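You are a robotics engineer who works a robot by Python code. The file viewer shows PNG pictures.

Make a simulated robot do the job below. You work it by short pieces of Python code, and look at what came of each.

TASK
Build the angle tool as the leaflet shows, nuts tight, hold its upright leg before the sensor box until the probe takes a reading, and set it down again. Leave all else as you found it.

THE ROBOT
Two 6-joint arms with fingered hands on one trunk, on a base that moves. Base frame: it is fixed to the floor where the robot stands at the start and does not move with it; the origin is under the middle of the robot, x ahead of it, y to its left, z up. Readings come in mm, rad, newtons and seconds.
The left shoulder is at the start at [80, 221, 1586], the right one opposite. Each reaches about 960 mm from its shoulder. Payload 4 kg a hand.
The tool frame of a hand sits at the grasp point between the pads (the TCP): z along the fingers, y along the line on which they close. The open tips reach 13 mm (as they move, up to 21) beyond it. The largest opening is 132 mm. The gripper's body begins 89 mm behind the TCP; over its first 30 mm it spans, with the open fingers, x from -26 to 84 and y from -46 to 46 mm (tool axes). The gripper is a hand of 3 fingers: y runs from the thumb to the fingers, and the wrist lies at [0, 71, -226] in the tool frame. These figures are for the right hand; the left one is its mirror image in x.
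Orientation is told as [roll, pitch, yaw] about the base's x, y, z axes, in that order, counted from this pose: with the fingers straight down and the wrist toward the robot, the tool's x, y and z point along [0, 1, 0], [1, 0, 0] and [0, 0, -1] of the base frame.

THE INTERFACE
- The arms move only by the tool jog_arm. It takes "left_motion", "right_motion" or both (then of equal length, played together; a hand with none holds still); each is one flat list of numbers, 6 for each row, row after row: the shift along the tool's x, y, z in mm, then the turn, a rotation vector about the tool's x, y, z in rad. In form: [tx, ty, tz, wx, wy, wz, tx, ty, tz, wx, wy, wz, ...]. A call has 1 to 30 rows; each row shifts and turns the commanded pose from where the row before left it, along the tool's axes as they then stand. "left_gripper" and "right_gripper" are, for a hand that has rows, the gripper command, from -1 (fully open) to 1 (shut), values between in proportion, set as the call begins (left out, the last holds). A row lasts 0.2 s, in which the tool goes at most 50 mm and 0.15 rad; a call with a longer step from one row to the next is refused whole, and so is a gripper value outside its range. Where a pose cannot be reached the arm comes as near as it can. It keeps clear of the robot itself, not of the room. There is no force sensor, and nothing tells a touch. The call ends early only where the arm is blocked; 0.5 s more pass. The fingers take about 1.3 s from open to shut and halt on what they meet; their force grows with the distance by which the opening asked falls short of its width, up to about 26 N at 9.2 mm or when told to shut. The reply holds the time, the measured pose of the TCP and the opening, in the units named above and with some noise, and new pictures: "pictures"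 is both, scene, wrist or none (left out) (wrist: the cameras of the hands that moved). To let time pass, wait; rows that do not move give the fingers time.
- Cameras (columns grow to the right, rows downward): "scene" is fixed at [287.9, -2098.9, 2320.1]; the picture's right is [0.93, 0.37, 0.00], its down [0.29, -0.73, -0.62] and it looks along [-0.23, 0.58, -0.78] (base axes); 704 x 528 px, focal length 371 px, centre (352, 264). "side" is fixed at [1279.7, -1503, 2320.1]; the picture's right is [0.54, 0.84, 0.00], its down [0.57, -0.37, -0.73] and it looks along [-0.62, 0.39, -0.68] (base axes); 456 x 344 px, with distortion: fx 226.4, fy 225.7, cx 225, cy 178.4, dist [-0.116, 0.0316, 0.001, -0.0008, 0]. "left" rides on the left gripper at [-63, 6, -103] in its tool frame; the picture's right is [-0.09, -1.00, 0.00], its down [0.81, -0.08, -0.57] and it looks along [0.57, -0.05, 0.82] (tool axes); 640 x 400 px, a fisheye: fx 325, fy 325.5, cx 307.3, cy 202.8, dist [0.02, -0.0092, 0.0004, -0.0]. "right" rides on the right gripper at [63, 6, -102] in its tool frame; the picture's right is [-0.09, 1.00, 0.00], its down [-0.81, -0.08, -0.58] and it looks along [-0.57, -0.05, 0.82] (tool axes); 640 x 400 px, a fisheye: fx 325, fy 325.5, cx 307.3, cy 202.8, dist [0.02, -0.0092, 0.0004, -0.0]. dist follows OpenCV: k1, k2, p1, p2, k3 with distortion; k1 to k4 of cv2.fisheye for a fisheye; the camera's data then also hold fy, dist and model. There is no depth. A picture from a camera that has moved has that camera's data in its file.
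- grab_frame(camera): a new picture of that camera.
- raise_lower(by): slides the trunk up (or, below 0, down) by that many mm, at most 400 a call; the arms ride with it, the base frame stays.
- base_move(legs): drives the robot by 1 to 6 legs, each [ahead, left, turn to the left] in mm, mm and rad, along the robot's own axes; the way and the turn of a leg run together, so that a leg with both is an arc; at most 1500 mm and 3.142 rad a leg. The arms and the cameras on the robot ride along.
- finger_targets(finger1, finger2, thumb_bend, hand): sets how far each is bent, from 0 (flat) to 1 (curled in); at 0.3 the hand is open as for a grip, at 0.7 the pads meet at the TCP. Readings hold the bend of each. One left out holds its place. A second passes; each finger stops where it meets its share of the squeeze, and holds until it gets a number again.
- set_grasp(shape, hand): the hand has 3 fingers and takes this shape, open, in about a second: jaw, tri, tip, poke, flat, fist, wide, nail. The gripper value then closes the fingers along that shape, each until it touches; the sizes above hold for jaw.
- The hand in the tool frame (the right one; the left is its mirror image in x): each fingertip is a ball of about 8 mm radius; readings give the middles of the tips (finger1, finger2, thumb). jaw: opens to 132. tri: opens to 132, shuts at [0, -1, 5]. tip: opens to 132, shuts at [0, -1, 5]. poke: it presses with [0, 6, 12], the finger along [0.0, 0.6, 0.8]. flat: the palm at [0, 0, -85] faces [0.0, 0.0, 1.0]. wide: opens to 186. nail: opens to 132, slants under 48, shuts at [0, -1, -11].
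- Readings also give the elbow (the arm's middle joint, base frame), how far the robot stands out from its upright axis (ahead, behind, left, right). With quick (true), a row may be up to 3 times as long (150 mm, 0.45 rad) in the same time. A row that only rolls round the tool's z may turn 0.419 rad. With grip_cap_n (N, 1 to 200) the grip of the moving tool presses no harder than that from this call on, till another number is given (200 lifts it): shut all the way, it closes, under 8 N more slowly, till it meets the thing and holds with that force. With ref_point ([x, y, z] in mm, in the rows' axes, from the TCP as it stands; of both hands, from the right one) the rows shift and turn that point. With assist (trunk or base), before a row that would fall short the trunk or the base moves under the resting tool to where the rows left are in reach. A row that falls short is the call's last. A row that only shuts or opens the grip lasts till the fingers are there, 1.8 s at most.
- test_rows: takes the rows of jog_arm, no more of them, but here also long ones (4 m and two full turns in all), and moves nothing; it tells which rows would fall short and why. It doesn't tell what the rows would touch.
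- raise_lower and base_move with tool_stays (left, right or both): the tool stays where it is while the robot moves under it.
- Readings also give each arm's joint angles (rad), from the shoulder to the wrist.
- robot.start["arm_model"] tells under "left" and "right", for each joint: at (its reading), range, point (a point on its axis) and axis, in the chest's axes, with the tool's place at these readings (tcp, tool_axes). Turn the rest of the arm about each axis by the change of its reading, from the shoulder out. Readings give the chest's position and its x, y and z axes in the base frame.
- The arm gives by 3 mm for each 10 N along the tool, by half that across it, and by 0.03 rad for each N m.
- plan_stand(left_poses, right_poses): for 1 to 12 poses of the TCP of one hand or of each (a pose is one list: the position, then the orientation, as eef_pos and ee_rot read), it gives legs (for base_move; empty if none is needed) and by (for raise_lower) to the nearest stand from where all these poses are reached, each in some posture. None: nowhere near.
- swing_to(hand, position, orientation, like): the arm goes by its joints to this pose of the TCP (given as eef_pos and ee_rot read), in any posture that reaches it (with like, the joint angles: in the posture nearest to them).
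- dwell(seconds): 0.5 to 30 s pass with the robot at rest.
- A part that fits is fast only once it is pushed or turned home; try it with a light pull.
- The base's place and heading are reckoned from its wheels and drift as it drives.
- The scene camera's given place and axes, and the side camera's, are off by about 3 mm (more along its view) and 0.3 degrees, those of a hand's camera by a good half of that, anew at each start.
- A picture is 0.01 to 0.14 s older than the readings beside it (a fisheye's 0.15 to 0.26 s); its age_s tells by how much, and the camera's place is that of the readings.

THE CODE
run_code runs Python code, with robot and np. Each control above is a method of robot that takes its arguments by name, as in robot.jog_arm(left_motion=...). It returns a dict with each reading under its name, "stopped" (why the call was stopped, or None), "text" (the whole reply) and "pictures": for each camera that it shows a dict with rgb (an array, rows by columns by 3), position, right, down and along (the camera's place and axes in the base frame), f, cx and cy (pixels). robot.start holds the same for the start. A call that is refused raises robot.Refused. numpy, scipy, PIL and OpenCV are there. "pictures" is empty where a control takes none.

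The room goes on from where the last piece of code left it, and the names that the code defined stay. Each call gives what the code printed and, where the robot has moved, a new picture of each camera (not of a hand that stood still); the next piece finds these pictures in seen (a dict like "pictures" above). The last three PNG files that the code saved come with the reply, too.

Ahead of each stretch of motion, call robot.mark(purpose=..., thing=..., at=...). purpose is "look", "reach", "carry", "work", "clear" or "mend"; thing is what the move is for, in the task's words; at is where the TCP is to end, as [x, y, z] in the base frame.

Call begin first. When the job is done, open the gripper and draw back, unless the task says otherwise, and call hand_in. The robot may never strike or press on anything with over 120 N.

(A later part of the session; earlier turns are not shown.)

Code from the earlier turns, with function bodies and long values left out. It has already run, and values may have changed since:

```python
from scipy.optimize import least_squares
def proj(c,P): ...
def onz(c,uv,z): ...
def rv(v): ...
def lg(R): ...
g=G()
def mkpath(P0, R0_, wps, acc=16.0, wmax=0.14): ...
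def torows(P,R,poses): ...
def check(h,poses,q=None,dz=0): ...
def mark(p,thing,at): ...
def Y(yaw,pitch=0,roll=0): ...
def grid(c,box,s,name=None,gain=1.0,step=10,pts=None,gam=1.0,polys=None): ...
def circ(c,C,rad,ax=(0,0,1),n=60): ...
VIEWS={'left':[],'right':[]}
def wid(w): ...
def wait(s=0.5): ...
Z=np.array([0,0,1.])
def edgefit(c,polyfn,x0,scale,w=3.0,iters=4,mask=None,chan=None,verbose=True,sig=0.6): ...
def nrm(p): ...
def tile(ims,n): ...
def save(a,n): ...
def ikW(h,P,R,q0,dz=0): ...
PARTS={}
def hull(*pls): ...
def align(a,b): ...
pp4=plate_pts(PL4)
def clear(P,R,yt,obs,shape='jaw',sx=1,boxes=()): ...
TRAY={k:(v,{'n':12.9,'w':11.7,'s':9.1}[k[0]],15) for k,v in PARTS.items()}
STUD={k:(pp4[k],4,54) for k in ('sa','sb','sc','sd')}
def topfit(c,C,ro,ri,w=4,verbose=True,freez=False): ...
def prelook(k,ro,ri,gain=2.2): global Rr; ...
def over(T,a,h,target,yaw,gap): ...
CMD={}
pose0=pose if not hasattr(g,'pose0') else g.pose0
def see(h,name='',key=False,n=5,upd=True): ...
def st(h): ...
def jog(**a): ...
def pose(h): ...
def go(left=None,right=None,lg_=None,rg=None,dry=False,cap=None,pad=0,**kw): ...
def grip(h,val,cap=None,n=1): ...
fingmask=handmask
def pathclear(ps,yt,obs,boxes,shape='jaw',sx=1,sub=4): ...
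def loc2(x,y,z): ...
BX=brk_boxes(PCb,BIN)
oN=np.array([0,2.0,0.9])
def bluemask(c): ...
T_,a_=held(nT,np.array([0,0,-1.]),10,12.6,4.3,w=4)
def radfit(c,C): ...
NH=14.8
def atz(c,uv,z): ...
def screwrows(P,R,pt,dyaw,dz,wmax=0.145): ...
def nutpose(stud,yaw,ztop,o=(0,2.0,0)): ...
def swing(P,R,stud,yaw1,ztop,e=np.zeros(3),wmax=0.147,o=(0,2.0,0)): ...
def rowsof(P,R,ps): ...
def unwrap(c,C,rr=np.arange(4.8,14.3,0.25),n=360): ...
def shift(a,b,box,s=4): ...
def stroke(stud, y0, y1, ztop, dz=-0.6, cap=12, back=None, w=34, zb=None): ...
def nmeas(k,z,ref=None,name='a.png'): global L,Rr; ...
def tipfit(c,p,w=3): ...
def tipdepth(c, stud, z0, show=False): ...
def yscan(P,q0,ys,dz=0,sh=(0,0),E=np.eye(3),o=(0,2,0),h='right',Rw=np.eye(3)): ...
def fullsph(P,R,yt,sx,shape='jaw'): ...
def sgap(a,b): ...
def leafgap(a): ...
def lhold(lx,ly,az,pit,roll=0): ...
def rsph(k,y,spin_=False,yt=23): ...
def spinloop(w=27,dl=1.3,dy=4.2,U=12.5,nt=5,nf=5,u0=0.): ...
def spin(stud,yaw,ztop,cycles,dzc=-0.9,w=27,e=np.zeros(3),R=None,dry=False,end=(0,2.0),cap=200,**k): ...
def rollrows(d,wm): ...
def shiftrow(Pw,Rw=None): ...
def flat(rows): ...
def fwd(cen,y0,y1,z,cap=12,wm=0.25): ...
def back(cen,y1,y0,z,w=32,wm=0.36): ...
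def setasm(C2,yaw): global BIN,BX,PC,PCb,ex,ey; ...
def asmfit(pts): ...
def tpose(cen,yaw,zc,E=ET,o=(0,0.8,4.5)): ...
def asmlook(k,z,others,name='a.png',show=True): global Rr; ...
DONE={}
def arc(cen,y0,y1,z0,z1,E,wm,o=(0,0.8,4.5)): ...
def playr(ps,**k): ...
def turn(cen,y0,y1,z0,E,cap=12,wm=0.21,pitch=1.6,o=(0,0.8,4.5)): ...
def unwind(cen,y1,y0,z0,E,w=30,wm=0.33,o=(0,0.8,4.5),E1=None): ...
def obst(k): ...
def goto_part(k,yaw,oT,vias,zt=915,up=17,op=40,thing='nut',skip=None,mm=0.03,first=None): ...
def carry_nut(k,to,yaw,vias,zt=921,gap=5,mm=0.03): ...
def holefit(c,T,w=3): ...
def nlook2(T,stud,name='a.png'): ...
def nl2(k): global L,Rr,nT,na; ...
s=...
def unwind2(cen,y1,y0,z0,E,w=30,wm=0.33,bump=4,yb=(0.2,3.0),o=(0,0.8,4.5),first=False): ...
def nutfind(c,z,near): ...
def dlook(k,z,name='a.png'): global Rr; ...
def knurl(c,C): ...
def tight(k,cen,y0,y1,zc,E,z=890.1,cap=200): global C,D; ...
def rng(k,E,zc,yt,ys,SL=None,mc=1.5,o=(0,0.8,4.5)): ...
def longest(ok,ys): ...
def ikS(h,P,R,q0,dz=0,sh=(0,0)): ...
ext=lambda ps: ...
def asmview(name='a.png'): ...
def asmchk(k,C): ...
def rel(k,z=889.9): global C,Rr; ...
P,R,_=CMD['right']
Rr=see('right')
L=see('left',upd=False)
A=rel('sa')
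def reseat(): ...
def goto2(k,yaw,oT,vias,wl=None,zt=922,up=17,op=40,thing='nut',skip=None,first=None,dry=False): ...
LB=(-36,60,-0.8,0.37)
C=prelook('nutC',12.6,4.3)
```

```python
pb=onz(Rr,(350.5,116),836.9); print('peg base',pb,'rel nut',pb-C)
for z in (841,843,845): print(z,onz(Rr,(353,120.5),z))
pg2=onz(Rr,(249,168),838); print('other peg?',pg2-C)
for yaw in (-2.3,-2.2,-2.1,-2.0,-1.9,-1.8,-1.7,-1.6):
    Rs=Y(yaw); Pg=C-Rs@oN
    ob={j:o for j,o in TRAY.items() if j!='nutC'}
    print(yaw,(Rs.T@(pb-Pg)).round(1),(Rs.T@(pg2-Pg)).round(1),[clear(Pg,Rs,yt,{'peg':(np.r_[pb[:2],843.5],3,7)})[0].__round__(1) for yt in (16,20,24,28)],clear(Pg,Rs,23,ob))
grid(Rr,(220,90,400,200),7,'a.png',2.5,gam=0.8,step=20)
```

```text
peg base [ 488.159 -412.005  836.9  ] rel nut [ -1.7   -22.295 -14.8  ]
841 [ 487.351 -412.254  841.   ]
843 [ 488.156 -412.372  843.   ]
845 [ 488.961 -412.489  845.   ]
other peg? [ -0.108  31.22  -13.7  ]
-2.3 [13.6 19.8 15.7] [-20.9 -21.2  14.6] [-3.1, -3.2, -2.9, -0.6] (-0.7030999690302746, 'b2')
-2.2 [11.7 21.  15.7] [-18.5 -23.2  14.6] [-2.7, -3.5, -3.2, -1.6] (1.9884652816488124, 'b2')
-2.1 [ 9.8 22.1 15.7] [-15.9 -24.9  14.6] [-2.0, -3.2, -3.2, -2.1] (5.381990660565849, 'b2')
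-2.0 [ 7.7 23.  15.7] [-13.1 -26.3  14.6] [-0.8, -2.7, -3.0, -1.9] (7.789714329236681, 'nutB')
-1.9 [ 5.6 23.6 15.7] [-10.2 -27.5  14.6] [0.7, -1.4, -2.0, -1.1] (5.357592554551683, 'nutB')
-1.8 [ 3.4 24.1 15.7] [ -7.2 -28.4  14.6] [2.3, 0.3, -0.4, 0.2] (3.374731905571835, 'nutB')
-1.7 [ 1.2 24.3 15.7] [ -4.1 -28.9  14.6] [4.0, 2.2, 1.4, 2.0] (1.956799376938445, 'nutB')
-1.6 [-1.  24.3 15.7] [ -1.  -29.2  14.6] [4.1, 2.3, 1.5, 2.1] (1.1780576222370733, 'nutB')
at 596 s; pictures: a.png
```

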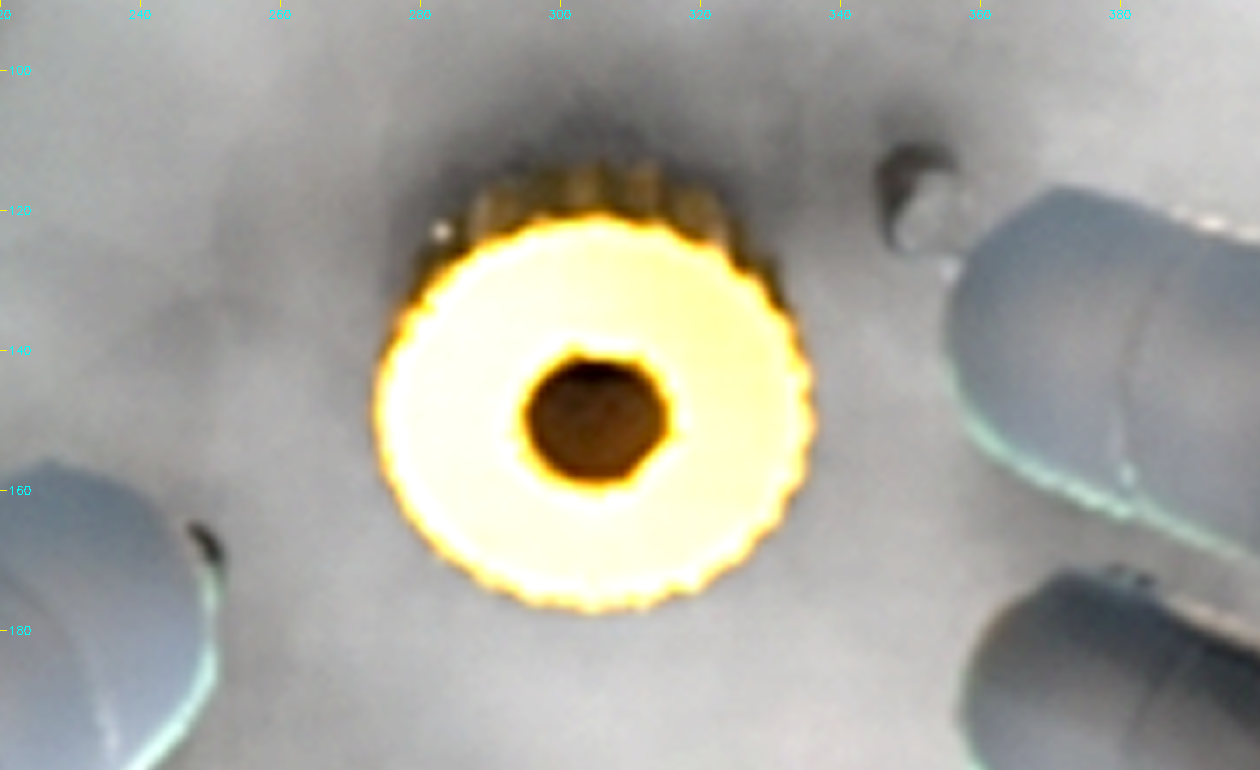

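```python
PEG={'p1':(np.array([488.2,-412.2,843.3]),2.8,7),'p2':(np.array([487.5,-358.4,843.3]),2.8,7)}
def take3(k,C,oT,yaw,w,ro,ri,cap=8,pre=9):
    global Rr
    P,R=pose('right'); R=Y(yaw); Pg=C-R@np.array(oT,float); e=Rr['Pt']-P
    go(right=[(np.r_[Pg[:2]-e[:2]*0.5,P[2]-4],R,4,2),(Pg+np.r_[-e[:2]*0.5,pre],R,5)],pad=1,rg=wid(w))
    Rr=see('right',upd=False); C=topfit(Rr,C,ro,ri,w=4); Pg=C-Rr['Rt']@np.array(oT,float); d=Pg-Rr['Pt']; print('to go',d,Rr['tips'].tolist())
    assert np.hypot(*d[:2])<3.5
    P,R=pose('right'); go(right=[(P+[d[0],d[1],-2],R,3,1),(P+d,R,3.5)],pad=1)
    grip('right',1,cap=cap,n=1); wait(0.5)
    Rr=see('right',upd=False); Cn=topfit(Rr,C,ro,ri,w=5); T=Rr['Rt'].T@(Cn-Rr['Pt']); print('in hand',T,Rr['tips'].tolist(),Cn-C)
    u=proj(Rr,Cn); grid(Rr,(u[0]-70,u[1]-60,u[0]+70,u[1]+60),6,'c.png',1.2,gam=0.8,polys=[circ(Rr,Cn,ro),circ(Rr,Cn,ri)],step=20)
    P,R=pose('right'); CMD['right']=(P+0.5*(Rr['Pt']-P),R,0.)
    return T
oT=np.array([0,1.5,1.6]); Rs=Y(-1.8); Pg=C-Rs@oT
print([clear(Pg,Rs,yt,{**PEG,'nutB':TRAY['nutB']}) for yt in (16,19,21.5)])
g.Rpins=[Rr]
nT=take3('nutC',C,oT,-1.8,27,12.6,4.3); g.Rpins.append(Rr)
```

```text
[(2.6583713703325795, 'p1'), (1.1850411458751218, 'p1'), (0.44400197980415257, 'p1')]
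right t 597.7 P [ 491.4 -388.3  862.6] e [0.7 0.2 0.3] rpy [-0.003  0.002 -1.8  ] w 27.4 stopped None
loc  184 rms 0.27 Pt [ 490.09 -387.85  862.38] d [-0.81  0.16 -1.01] rpy [-0.002  0.002 -1.801]
edgefit [ 489.85 -389.94] rms 0.38
to go [ 0.103 -0.635 -9.075] [[12.1, 22.2, 4.9], [-12.1, 21.3, 4.6], [0.5, -22.9, 4.3]]
right t 598.8 P [ 492.9 -389.3  852.1] e [ 2.1 -0.2 -1.1] rpy [-0.001  0.001 -1.801] w 27.5 stopped None
right t 600.0 P [ 492.1 -389.   853. ] e [ 1.3  0.1 -0.2] rpy [-0.002  0.001 -1.799] w 13.8 stopped None
[[11.4, 13.6, 4.5], [-12.0, 8.5, 4.5], [-0.1, -21.5, 4.8]]
loc  223 rms 0.24 Pt [ 491.38 -388.48  853.16] d [-0.44  0.07 -0.  ] rpy [-0.002  0.001 -1.801]
edgefit [ 490.31 -391.63] rms 0.39
in hand [-0.325  3.315  1.46 ] [[12.1, 11.3, 5.6], [-12.3, 3.3, 2.9], [0.8, -17.0, 2.7]] [ 0.464 -1.691  0.   ]
at 601 s; pictures: scene, right, side, c.png
```

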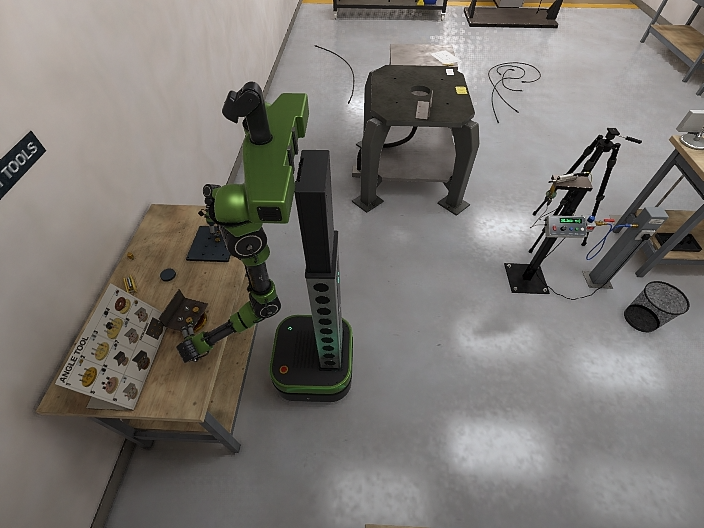

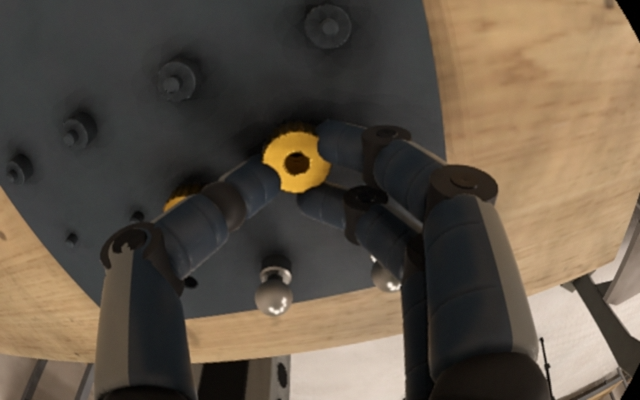

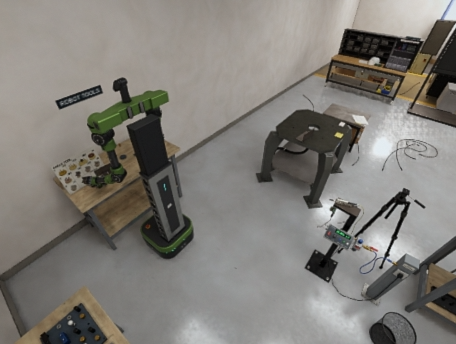

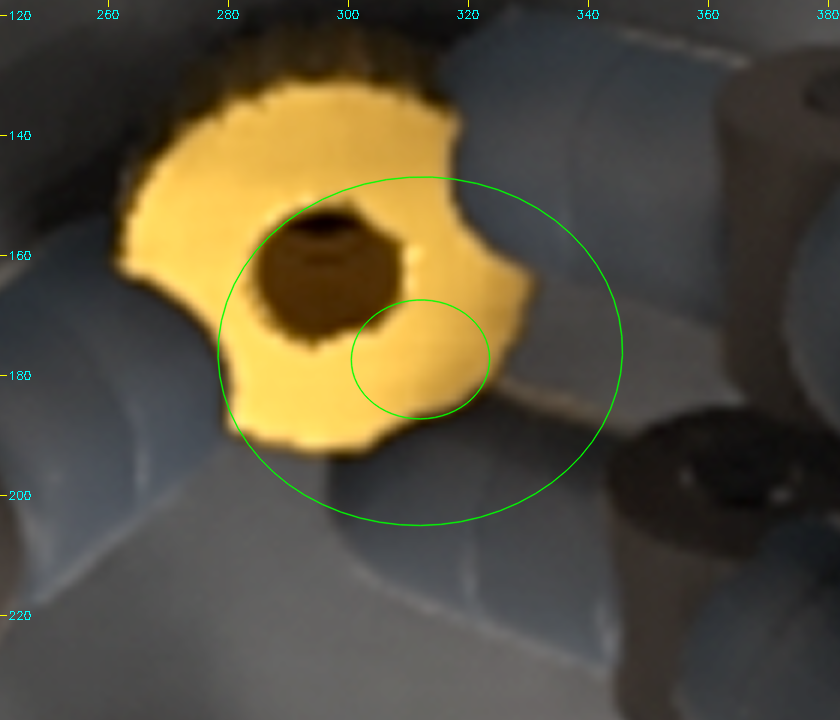

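```python
Cn=topfit(Rr,onz(Rr,(296.5,162.5),851.7),0,4.4,w=3); T=Rr['Rt'].T@(Cn-Rr['Pt']); print(T,Cn-C)
def rimfit(c,T,w=3):
    m=bluemask(c)|fingmask(c,grow=0.5)
    def geo(x):
        ax=c['Rt']@np.array([x[3],x[4],-1.]); return c['Pt']+c['Rt']@x[:3],ax/np.linalg.norm(ax)
    def pf(x):
        C,ax=geo(x); pl=[circ(c,C,12.7,ax,120),circ(c,C,4.4,ax)]; return np.vstack(pl),np.vstack([nrm(p) for p in pl])
    im=c['rgb'].astype(float)
    def mk(q):
        v=1-m[q[:,1].astype(int),q[:,0].astype(int)]*1.0; v[120:]=1; return v
    return edgefit(c,pf,np.r_[T,0,0],[1,1,1,.05,.05],w=w,iters=5,mask=mk)
x=rimfit(Rr,T); Cx=Rr['Pt']+Rr['Rt']@x[:3]; ax=Rr['Rt']@np.r_[x[3:],-1]; ax/=np.linalg.norm(ax); print(Cx,ax)
u=proj(Rr,Cn); save(tile([grid(Rr,(u[0]-60,u[1]-55,u[0]+60,u[1]+50),6,None,1.4,gam=0.7,polys=[circ(Rr,Cn,12.7),circ(Rr,Cn,4.4),circ(Rr,Cn-[0,0,10],12.8)],step=20),grid(Rr,(u[0]-60,u[1]-55,u[0]+60,u[1]+50),6,None,2.5,gam=0.7,polys=[circ(Rr,Cx,12.7,ax),circ(Rr,Cx,4.4,ax),circ(Rr,Cx-10*ax,12.8,ax)],step=20)],2),'a.png')
```

```text
edgefit [ 497.88 -388.24] rms 0.38
[ 6.275 -1.715  1.454] [8.023 1.468 0.   ]
edgefit [ 6.51 -1.63  0.86 -0.05  0.09] rms 0.28
[ 498.092 -388.378  852.295] [-0.062 -0.073  0.995]
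at 601 s; pictures: a.png
```

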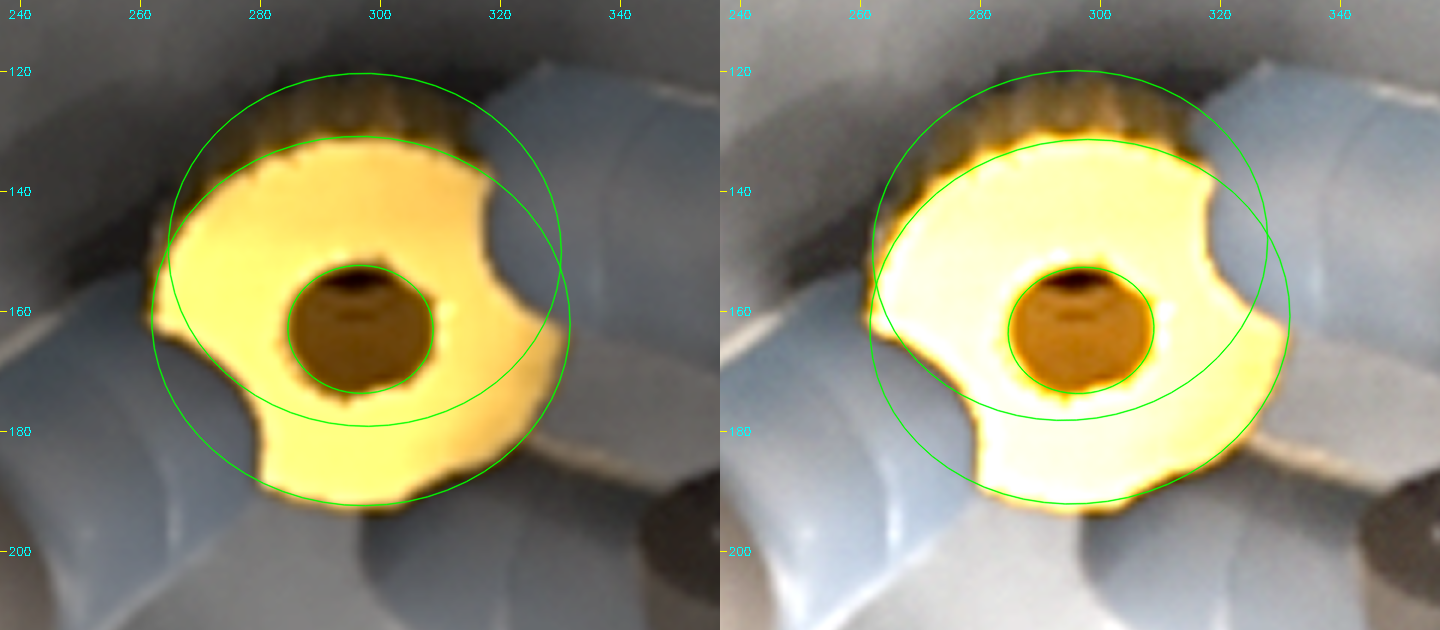

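```python
nT=np.array([6.4,-1.65,1.1]); na=np.array([-0.03,0.05,-1.]); na/=np.linalg.norm(na)
def carry2(k,to,yaw,vias,zt=923,gap=6,dry=False):
    Pe,Re=over(nT,na,NH,pp4[to],yaw,gap); P,R=pose('right')
    w=[(P+[0,0,14],R,6,6),(np.array([P[0]+4,P[1]+25,zt-8]),R,35,30)]+[(loc2(x,y,zt),Y(yw),45,b) for x,y,yw,b in vias]+[(np.r_[Pe[:2],zt],Re,30,0.8*(zt-Pe[2])),(Pe,Re,5)]
    ps=mkpath(P,R,w); ck=check('right',ps); pc=pathclear(ps[3:],17,{**obst(to),**{j:o for j,o in TRAY.items() if j!=k}},BX)
    SL=fullsph(*pose0('left'),12,-1); gl=min(sgap(SL,fullsph(p,r,17,1)) for p,r in ps[-8:]); nb=min((p+r@(nT-NH*na))[2] for p,r in ps[5:-4])
    print(len(ps),ck,min(pc),'left gap',round(gl),'nut bottom',round(nb,1))
    if dry: return
    assert ck['margin']>0.03 and ck['err']<0.002 and min(pc)[0]>4 and gl>8
    TRAY.pop(k); mark('carry','nut',Pe-[0,0,gap+7]); go(right=w,pad=2)
for yaw in (-1.2,-1.3,-1.4,-1.5,-2.1,-2.2,-2.3):
    Pe,Re=over(nT,na,NH,pp4['sc'],yaw,-8); q,e,m=ikW('right',Pe,Re,[-0.8,0.5,0,0.9,0.4,-1.3,2]); print(yaw,clear(Pe,Re,17,obst('sc'),boxes=BX),round(m,2))
carry2('nutC','sc',-1.45,[(14,-150,-1.6,50)])
nl2('sc'); print(Rr['tips'].tolist())
```

```text
-1.2 (-0.8701662379556865, 'leg') 0.57
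-1.3 (2.480710196197631, 'leg') 0.62
-1.4 (6.108132643786494, 'leg') 0.68
-1.5 (9.630645943097285, 'flat') 0.73
-2.1 (9.630645943097285, 'flat') 0.37
-2.2 (9.021133800974685, 'sd') 0.25
-2.3 (7.38439666449341, 'sd') 0.11
18 {'margin': np.float64(0.21), 'err': np.float64(0.0), 'dq': np.float64(0.12), 'q': array([-0.56,  0.38,  0.  ,  1.19,  0.61, -1.34,  1.95])} (10.2, 'leg') left gap 65 nut bottom 901.3
right t 605.9 P [503.6 107.7 910.6] e [ 0.6 -1.1  0.3] rpy [-0.03  -0.045 -1.451] w 10.4 stopped None
loc  306 rms 0.25 Pt [503.54 107.69 910.47] d [ 0.33 -0.49 -0.42] rpy [-0.029 -0.046 -1.452]
T [ 5.68 -2.44  1.09] a [-0.275 -0.236 -0.932] foot-stud [ 3.81 -4.12  7.29] top-stud [-0.32 -0.46 21.03] [[12.6, 12.7, 7.2], [-12.3, 0.7, 2.0], [1.0, -14.3, 2.4]]
loc  117 rms 0.35 Pt [468.94 215.35 866.66] d [-2.04  0.64 -1.28] rpy [ 0.025 -1.209 -1.061]
[[12.6, 12.7, 7.2], [-12.3, 0.7, 2.0], [1.0, -14.3, 2.4]]
at 606 s; pictures: scene, right, side, a.png, b.png
```

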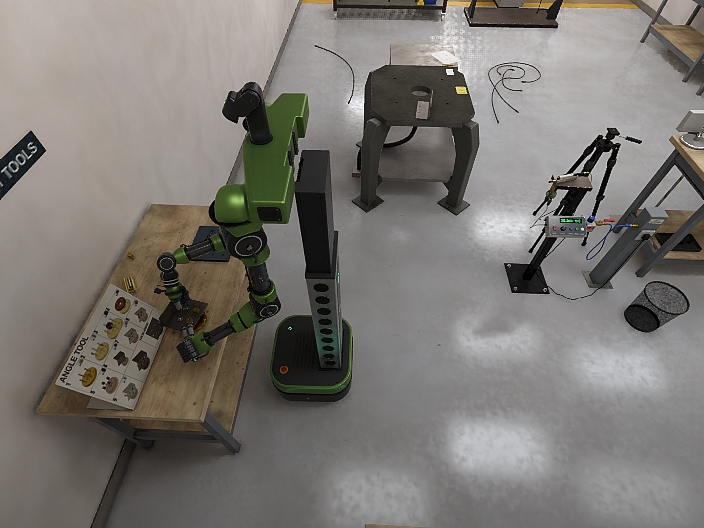

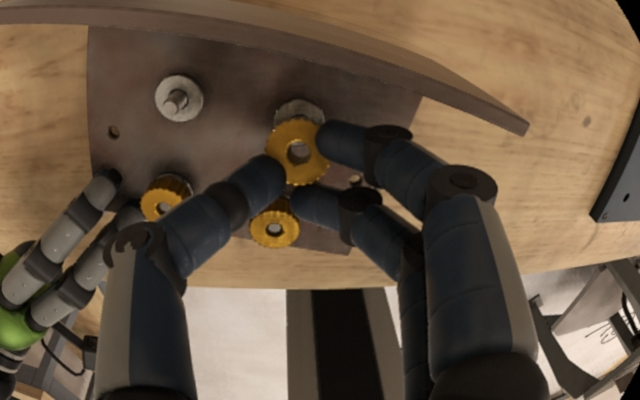

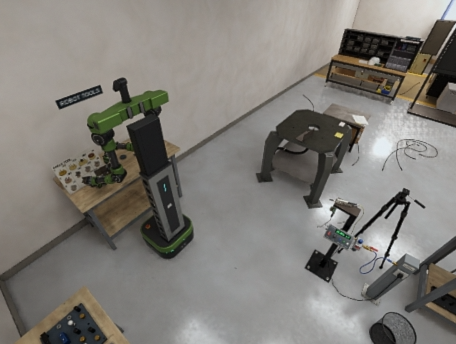

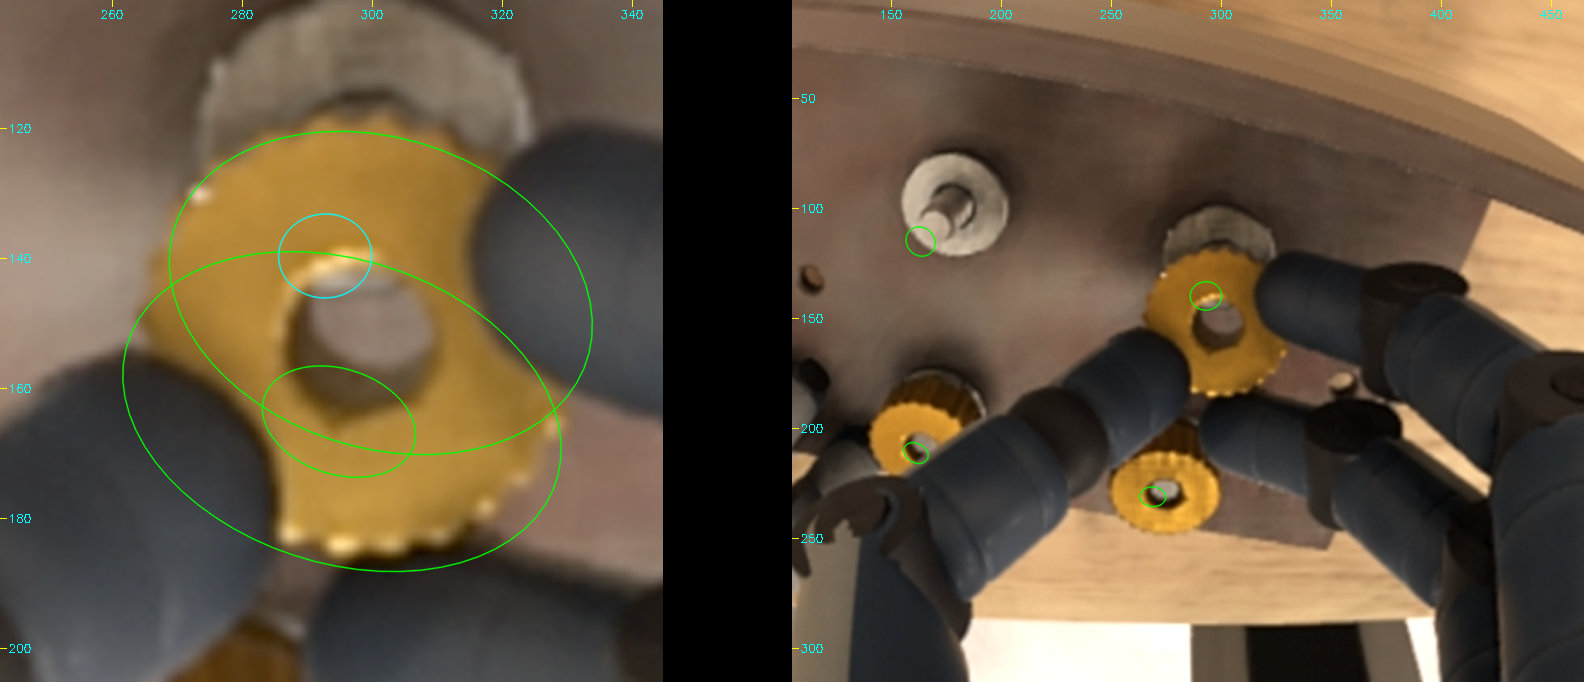

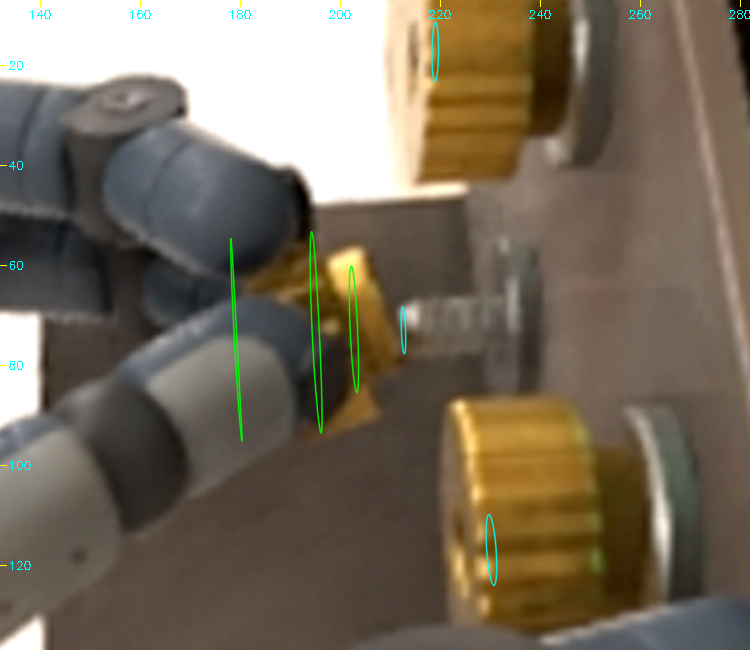

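```python
Cd=topfit(Rr,onz(Rr,(274.5,229),889.9),12.6,4.3,w=4); Cb=tipfit(Rr,onz(Rr,(170.5,106.5),888.08),w=3)
setasm(*asmfit({'sd':Cd,'sb':Cb}))
T0=Rr['Rt'].T@(atz(Rr,(298.5,153),3.0)-Rr['Pt']) if False else None
P_=atz(Rr,(298.5,153),3.0); print(P_)
save(tile([grid(Rr,(250,100,350,200),7.5,None,1.5,gam=0.8,step=10),grid(L,(165,40,245,120),9.4,None,1.6,gam=0.8,step=10,polys=[circ(L,pp4[j],3) for j in STUD])],2),'a.png')
```

```text
edgefit [460.75 120.66] rms 0.22
asm [492.99 141.39 -25.16] res [ 0.2  0.1 -0.2 -0.1]
[ 9.524 -0.684  3.   ]
at 606 s; pictures: a.png
```

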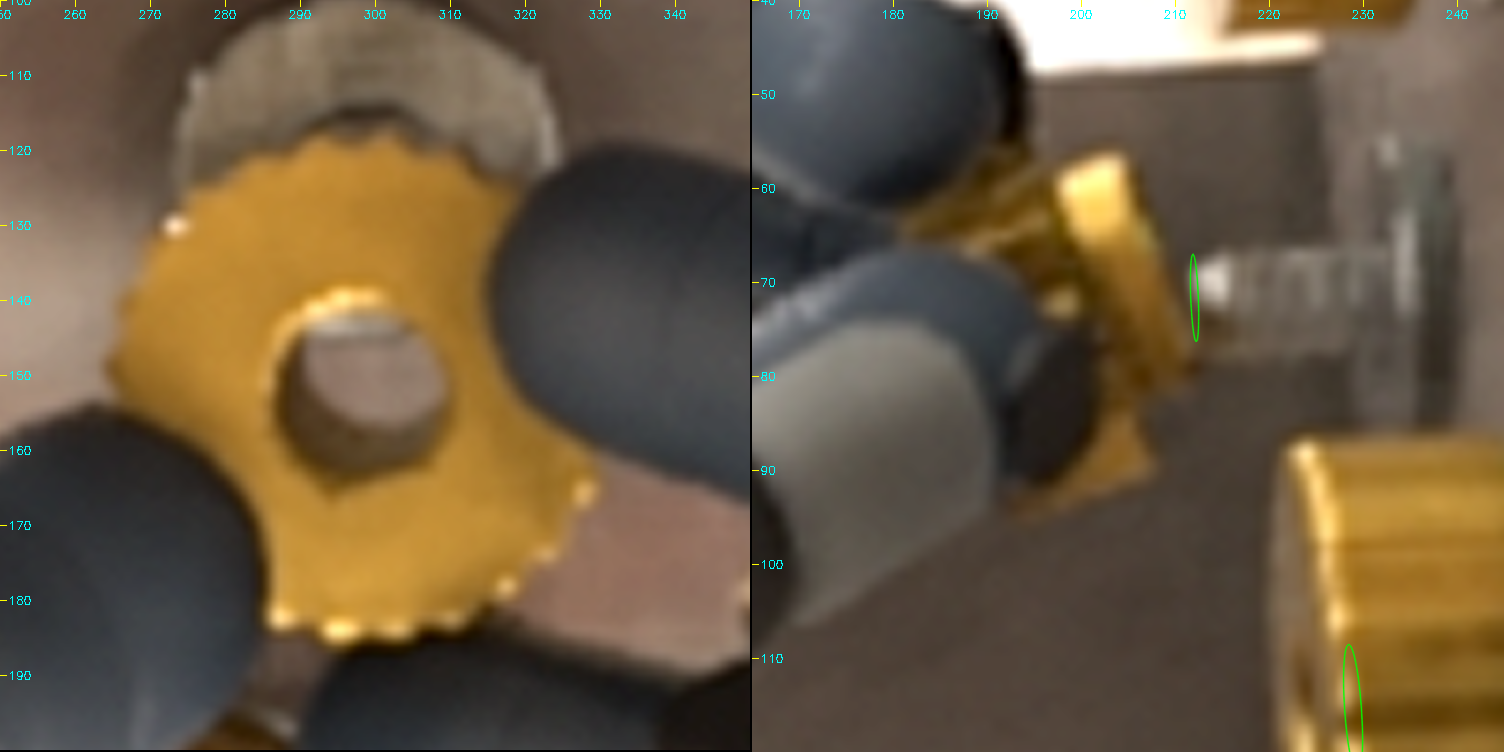

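```python
def cdist(poly,pts):
    pts=np.array(pts,float); a=poly; b=np.roll(poly,-1,0); d=b-a
    t=np.clip(((pts[:,None]-a)*d).sum(2)/(d*d).sum(1),0,1); return np.linalg.norm(pts[:,None]-(a+t[...,None]*d),axis=2).min(1)
def ngeo(x):
    ax=Rr['Rt']@np.array([x[3],x[4],-1.]); return Rr['Pt']+Rr['Rt']@x[:3],ax/np.linalg.norm(ax)
rim=[(300,117.5),(285,120),(272.5,129),(264.5,149),(329,166),(323.5,174.5),(317.5,179.5),(310,183.5),(303,185.5),(295,185.3),(287.5,183.5),(314,122)]
bore=[(287,153),(290,145),(298,141.2),(306,143.5),(310.2,151),(307.5,161),(300,164.3),(290,161)]
low=[(290.7,148),(293.3,153.3),(300,156.8),(306.5,155.7)]
def res(x):
    C,ax=ngeo(x); o=np.array([0.5,0.8])
    hubs=hull(np.vstack([circ(L,C-10*ax,8,ax),circ(L,C-NH*ax,8,ax)]))+o; head=hull(np.vstack([circ(L,C,12.85,ax),circ(L,C-10*ax,12.85,ax)]))+o
    return np.r_[cdist(circ(Rr,C,12.8,ax,120),rim),cdist(circ(Rr,C,4.3,ax),bore),cdist(circ(Rr,C-NH*ax,4.2,ax),low),1.5*cdist(hubs,[(201,57.3),(205.5,58),(209.5,68),(213,78),(210.5,82)]),1.5*cdist(head,[(208,88.5),(200,92.5),(194,94.5)])]
s=least_squares(res,[9,-1,3,0.4,0],x_scale=[1,1,1,.05,.05],loss='soft_l1',f_scale=0.5); x=s.x; C,ax=ngeo(x); print(x.round(3),np.sqrt(np.mean(s.fun**2)),'top-stud',C-pp4['sc'],'foot-stud',C-NH*ax-pp4['sc'],ax)
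def npl(c,C,ax): return [circ(c,C,12.8,ax),circ(c,C,4.3,ax),circ(c,C-10*ax,12.8,ax),circ(c,C-NH*ax,8,ax),circ(c,C-NH*ax,4.2,ax)]
save(tile([grid(Rr,(250,100,350,200),7.5,None,1.5,gam=0.8,step=10,polys=npl(Rr,C,ax)),grid(L,(165,40,245,120),9.4,None,1.6,gam=0.8,step=10,polys=npl(L,C,ax)+[circ(L,pp4[j],3) for j in STUD])],2),'a.png')
a_=Rr['Rt'].T@ax
for t in Rr['tips']: v=t-x[:3]; print('tip depth below top %.1f radial %.1f'%(-v@a_,np.linalg.norm(v-(v@a_)*a_)))
```

```text
code319:3: RuntimeWarning: invalid value encountered in divide
  t=np.clip(((pts[:,None]-a)*d).sum(2)/(d*d).sum(1),0,1); return np.linalg.norm(pts[:,None]-(a+t[...,None]*d),axis=2).min(1)
Traceback (most recent call last):
  File "code319", line 13, in <module>
    s=least_squares(res,[9,-1,3,0.4,0],x_scale=[1,1,1,.05,.05],loss='soft_l1',f_scale=0.5); x=s.x; C,ax=ngeo(x); print(x.round(3),np.sqrt(np.mean(s.fun**2)),'top-stud',C-pp4['sc'],'foot-stud',C-NH*ax-pp4['sc'],ax)
ValueError: Residuals are not finite in the initial point.
at 606 s; pictures: none, as the robot has not moved
```

```python
def cdist(poly,pts):
    pts=np.array(pts,float); a=np.array(poly,float); b=np.roll(a,-1,0); d=b-a
    t=np.clip(((pts[:,None]-a)*d).sum(2)/((d*d).sum(1)+1e-9),0,1); return np.linalg.norm(pts[:,None]-(a+t[...,None]*d),axis=2).min(1)
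s=least_squares(res,[9,-1,3,0.4,0.01],x_scale=[1,1,1,.05,.05],loss='soft_l1',f_scale=0.5,diff_step=1e-3); x=s.x; C,ax=ngeo(x); print(x.round(3),np.sqrt(np.mean(s.fun**2)),'top-stud',C-pp4['sc'],'foot-stud',C-NH*ax-pp4['sc'],ax)
def npl(c,C,ax): return [circ(c,C,12.8,ax),circ(c,C,4.3,ax),circ(c,C-10*ax,12.8,ax),circ(c,C-NH*ax,8,ax),circ(c,C-NH*ax,4.2,ax)]
save(tile([grid(Rr,(250,100,350,200),7.5,None,1.5,gam=0.8,step=10,polys=npl(Rr,C,ax)),grid(L,(165,40,245,120),9.4,None,1.6,gam=0.8,step=10,polys=npl(L,C,ax)+[circ(L,pp4[j],3) for j in STUD])],2),'a.png')
a_=Rr['Rt'].T@ax
for t in Rr['tips']: v=t-x[:3]; print('tip depth below top %.1f radial %.1f'%(-v@a_,np.linalg.norm(v-(v@a_)*a_)))
```

```text
[ 8.516 -0.869  5.553  0.312 -0.014] 0.5973715191980142 top-stud [ 0.641  1.387 16.554] foot-stud [-4.049 -0.008  2.587] [0.317 0.094 0.944]
tip depth below top 0.5 radial 14.3
tip depth below top 2.8 radial 21.0
tip depth below top -0.9 radial 15.7
at 606 s; pictures: a.png
```

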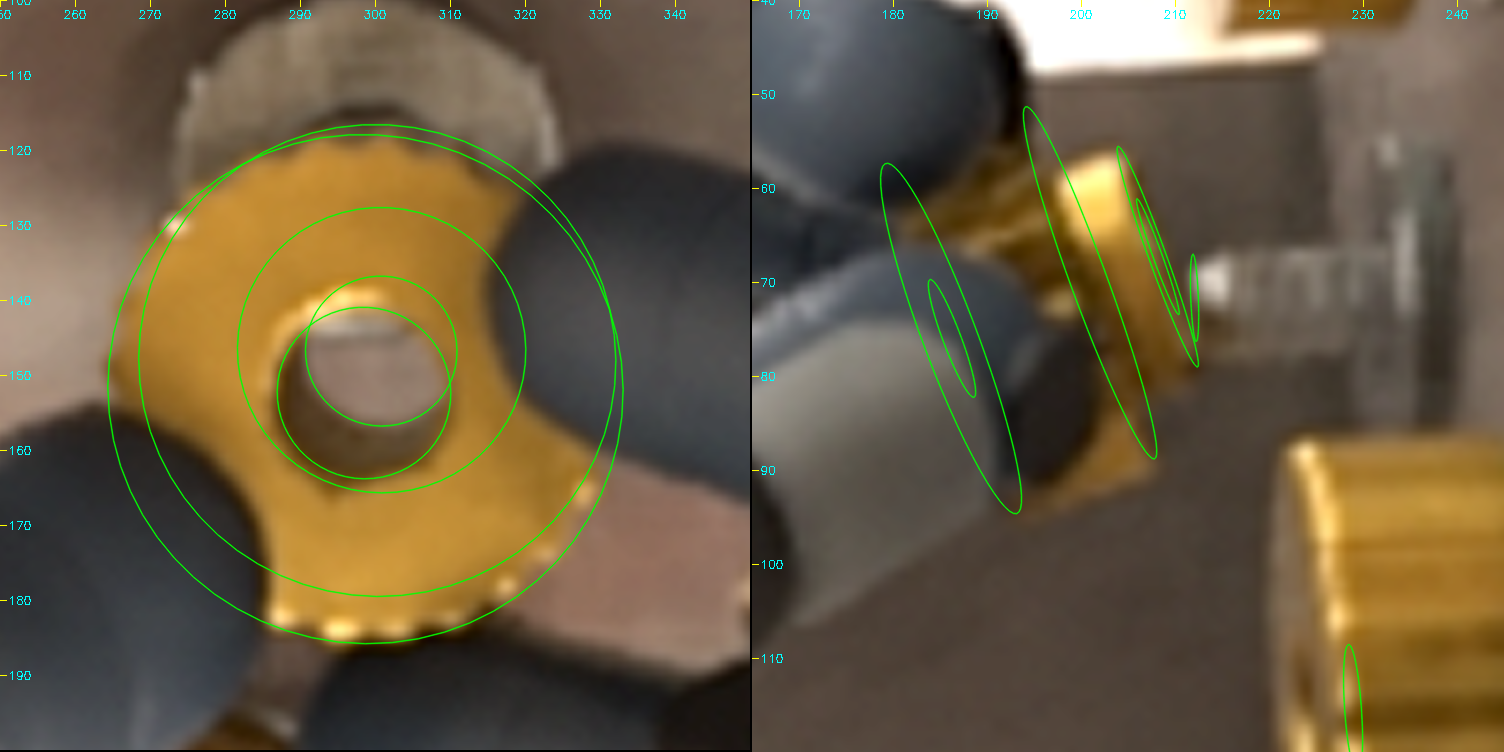

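```python
def upright(T,a,stud,gap,frac=1.0,n=4,extra=()):
    P,R=pose('right'); ax=Rr['Rt']@a; F=Rr['Pt']+Rr['Rt']@(T-NH*a); d=stud+[0,0,gap]-F; w=frac*lg(align(ax,Z)); f=T-NH*a; F0=P+R@f; ps=[]
    for s in np.linspace(0,1,n+1)[1:]:
        Rn=rv(w*s)@R; dz=d[2]*max(0,(s-0.5)*2) if d[2]<0 else d[2]*s; ps.append((F0+np.r_[d[:2]*min(1,s*1.25),dz+0.8*np.sin(np.pi*s)]-Rn@f,Rn))
    ps+=[(ps[-1][0]+[0,0,z],ps[-1][1]) for z in extra]
    print(pathclear([(P,R)]+ps,14,obst(None) if False else {j:o for j,o in obst(None).items() if np.linalg.norm(o[0][:2]-stud[:2])>5},BX)); playr(ps)
nT=x[:3].copy(); na=a_.copy(); mark('carry','nut',pose('right')[0]+[4,0,-10])
upright(nT,na,pp4['sc'],1.2,extra=(0,))
Rr=see('right',upd=False); L=see('left',upd=False); C=Rr['Pt']+Rr['Rt']@nT; ax=Rr['Rt']@na; print(C-pp4['sc'],ax,Rr['tips'].tolist())
def nview(k,C,ax,name='a.png'):
    u=proj(Rr,C); v=proj(L,C-8*ax); st_=[(circ(L,pp4[j],3),(0,255,255)) for j in STUD]
    br=(u[0]-50,u[1]-55,u[0]+50,u[1]+45); bl=(v[0]-35,v[1]-40,v[0]+45,v[1]+40)
    save(tile([grid(Rr,br,5,None,1.5,gam=0.8,step=10),grid(L,bl,6.25,None,1.6,gam=0.8,step=10),grid(Rr,br,5,None,1.5,gam=0.8,step=10,polys=npl(Rr,C,ax)+[(circ(Rr,pp4[k],3),(0,255,255))]),grid(L,bl,6.25,None,1.6,gam=0.8,step=10,polys=npl(L,C,ax)+st_)],2),name)
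nview('sc',C,ax)
```

```text
[(13.1, 'leg'), (15.8, 'leg'), (18.2, 'leg'), (15.8, 'flat'), (15.8, 'flat')]
  t 607.5 e [ 1.7  0.3 -0.3] rot err [ 0.001 -0.001  0.   ] [12.7, 0.7, -14.3] None
loc  346 rms 0.25 Pt [502.55 106.2  906.64] d [ 0.37 -1.79  0.24] rpy [ 0.302  0.006 -1.458]
loc  114 rms 0.35 Pt [468.93 215.5  867.14] d [-2.1   0.72 -1.08] rpy [ 0.025 -1.21  -1.061]
[ 1.054  0.294 15.794] [-0.     0.007  1.   ] [[12.6, 12.7, 7.2], [-12.3, 0.7, 2.0], [1.0, -14.3, 2.4]]
at 607 s; pictures: scene, right, side, a.png
```

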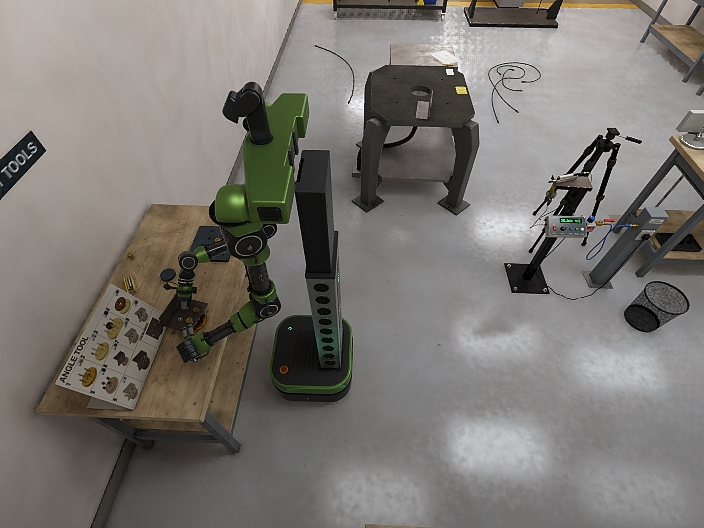

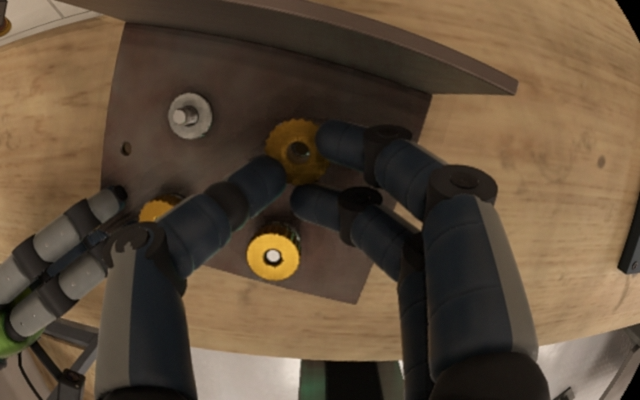

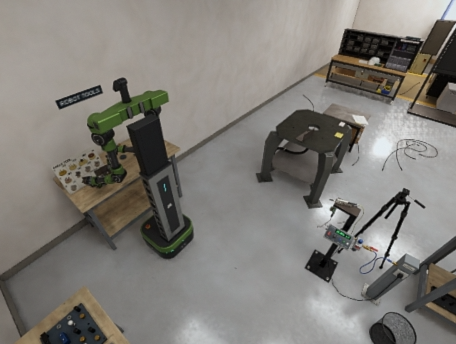

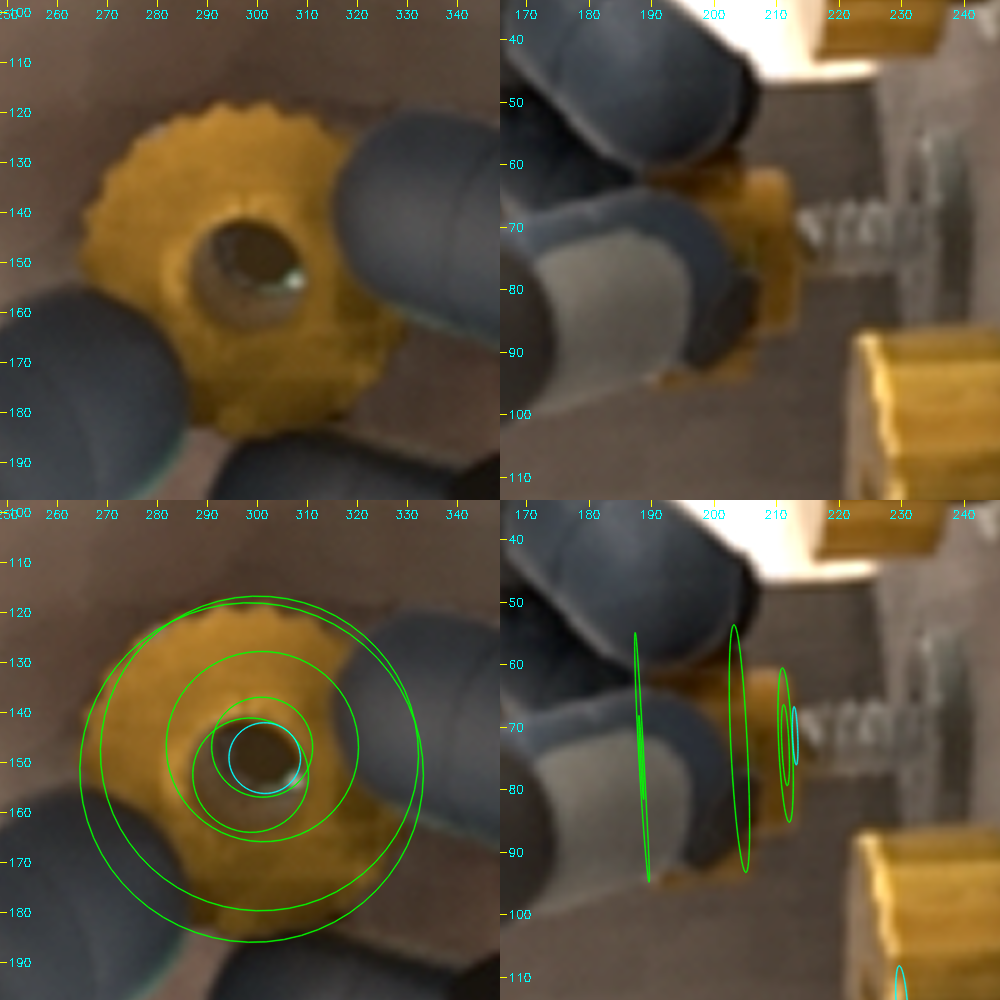

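```python
P,R=pose('right'); d=np.array([-0.9,-0.3,0])
playr([(P+d+[0,0,z],R) for z in (0,-1.2,-3.2,-6,-8.5,-8.5)])
Rr=see('right',upd=False); L=see('left',upd=False); C=Rr['Pt']+Rr['Rt']@nT; ax=Rr['Rt']@na; print(C-pp4['sc'],ax,Rr['tips'].tolist()); nview('sc',C,ax)
```

```text
t 608.8 e [2.  0.1 1.2] rot err [ 0.002 -0.003 -0.002] [13.2, 0.7, -15.9] None
loc  361 rms 0.25 Pt [501.04 105.5  899.12] d [-0.84 -1.94 -0.82] rpy [ 0.305  0.01  -1.458]
loc  121 rms 0.36 Pt [469.15 215.09 867.11] d [-2.06  0.77 -1.21] rpy [ 0.026 -1.21  -1.062]
[-0.455 -0.401  8.316] [-0.003  0.002  1.   ] [[12.3, 13.2, 5.0], [-12.3, 0.7, 2.0], [0.1, -15.9, 3.1]]
at 609 s; pictures: scene, right, side, a.png
```

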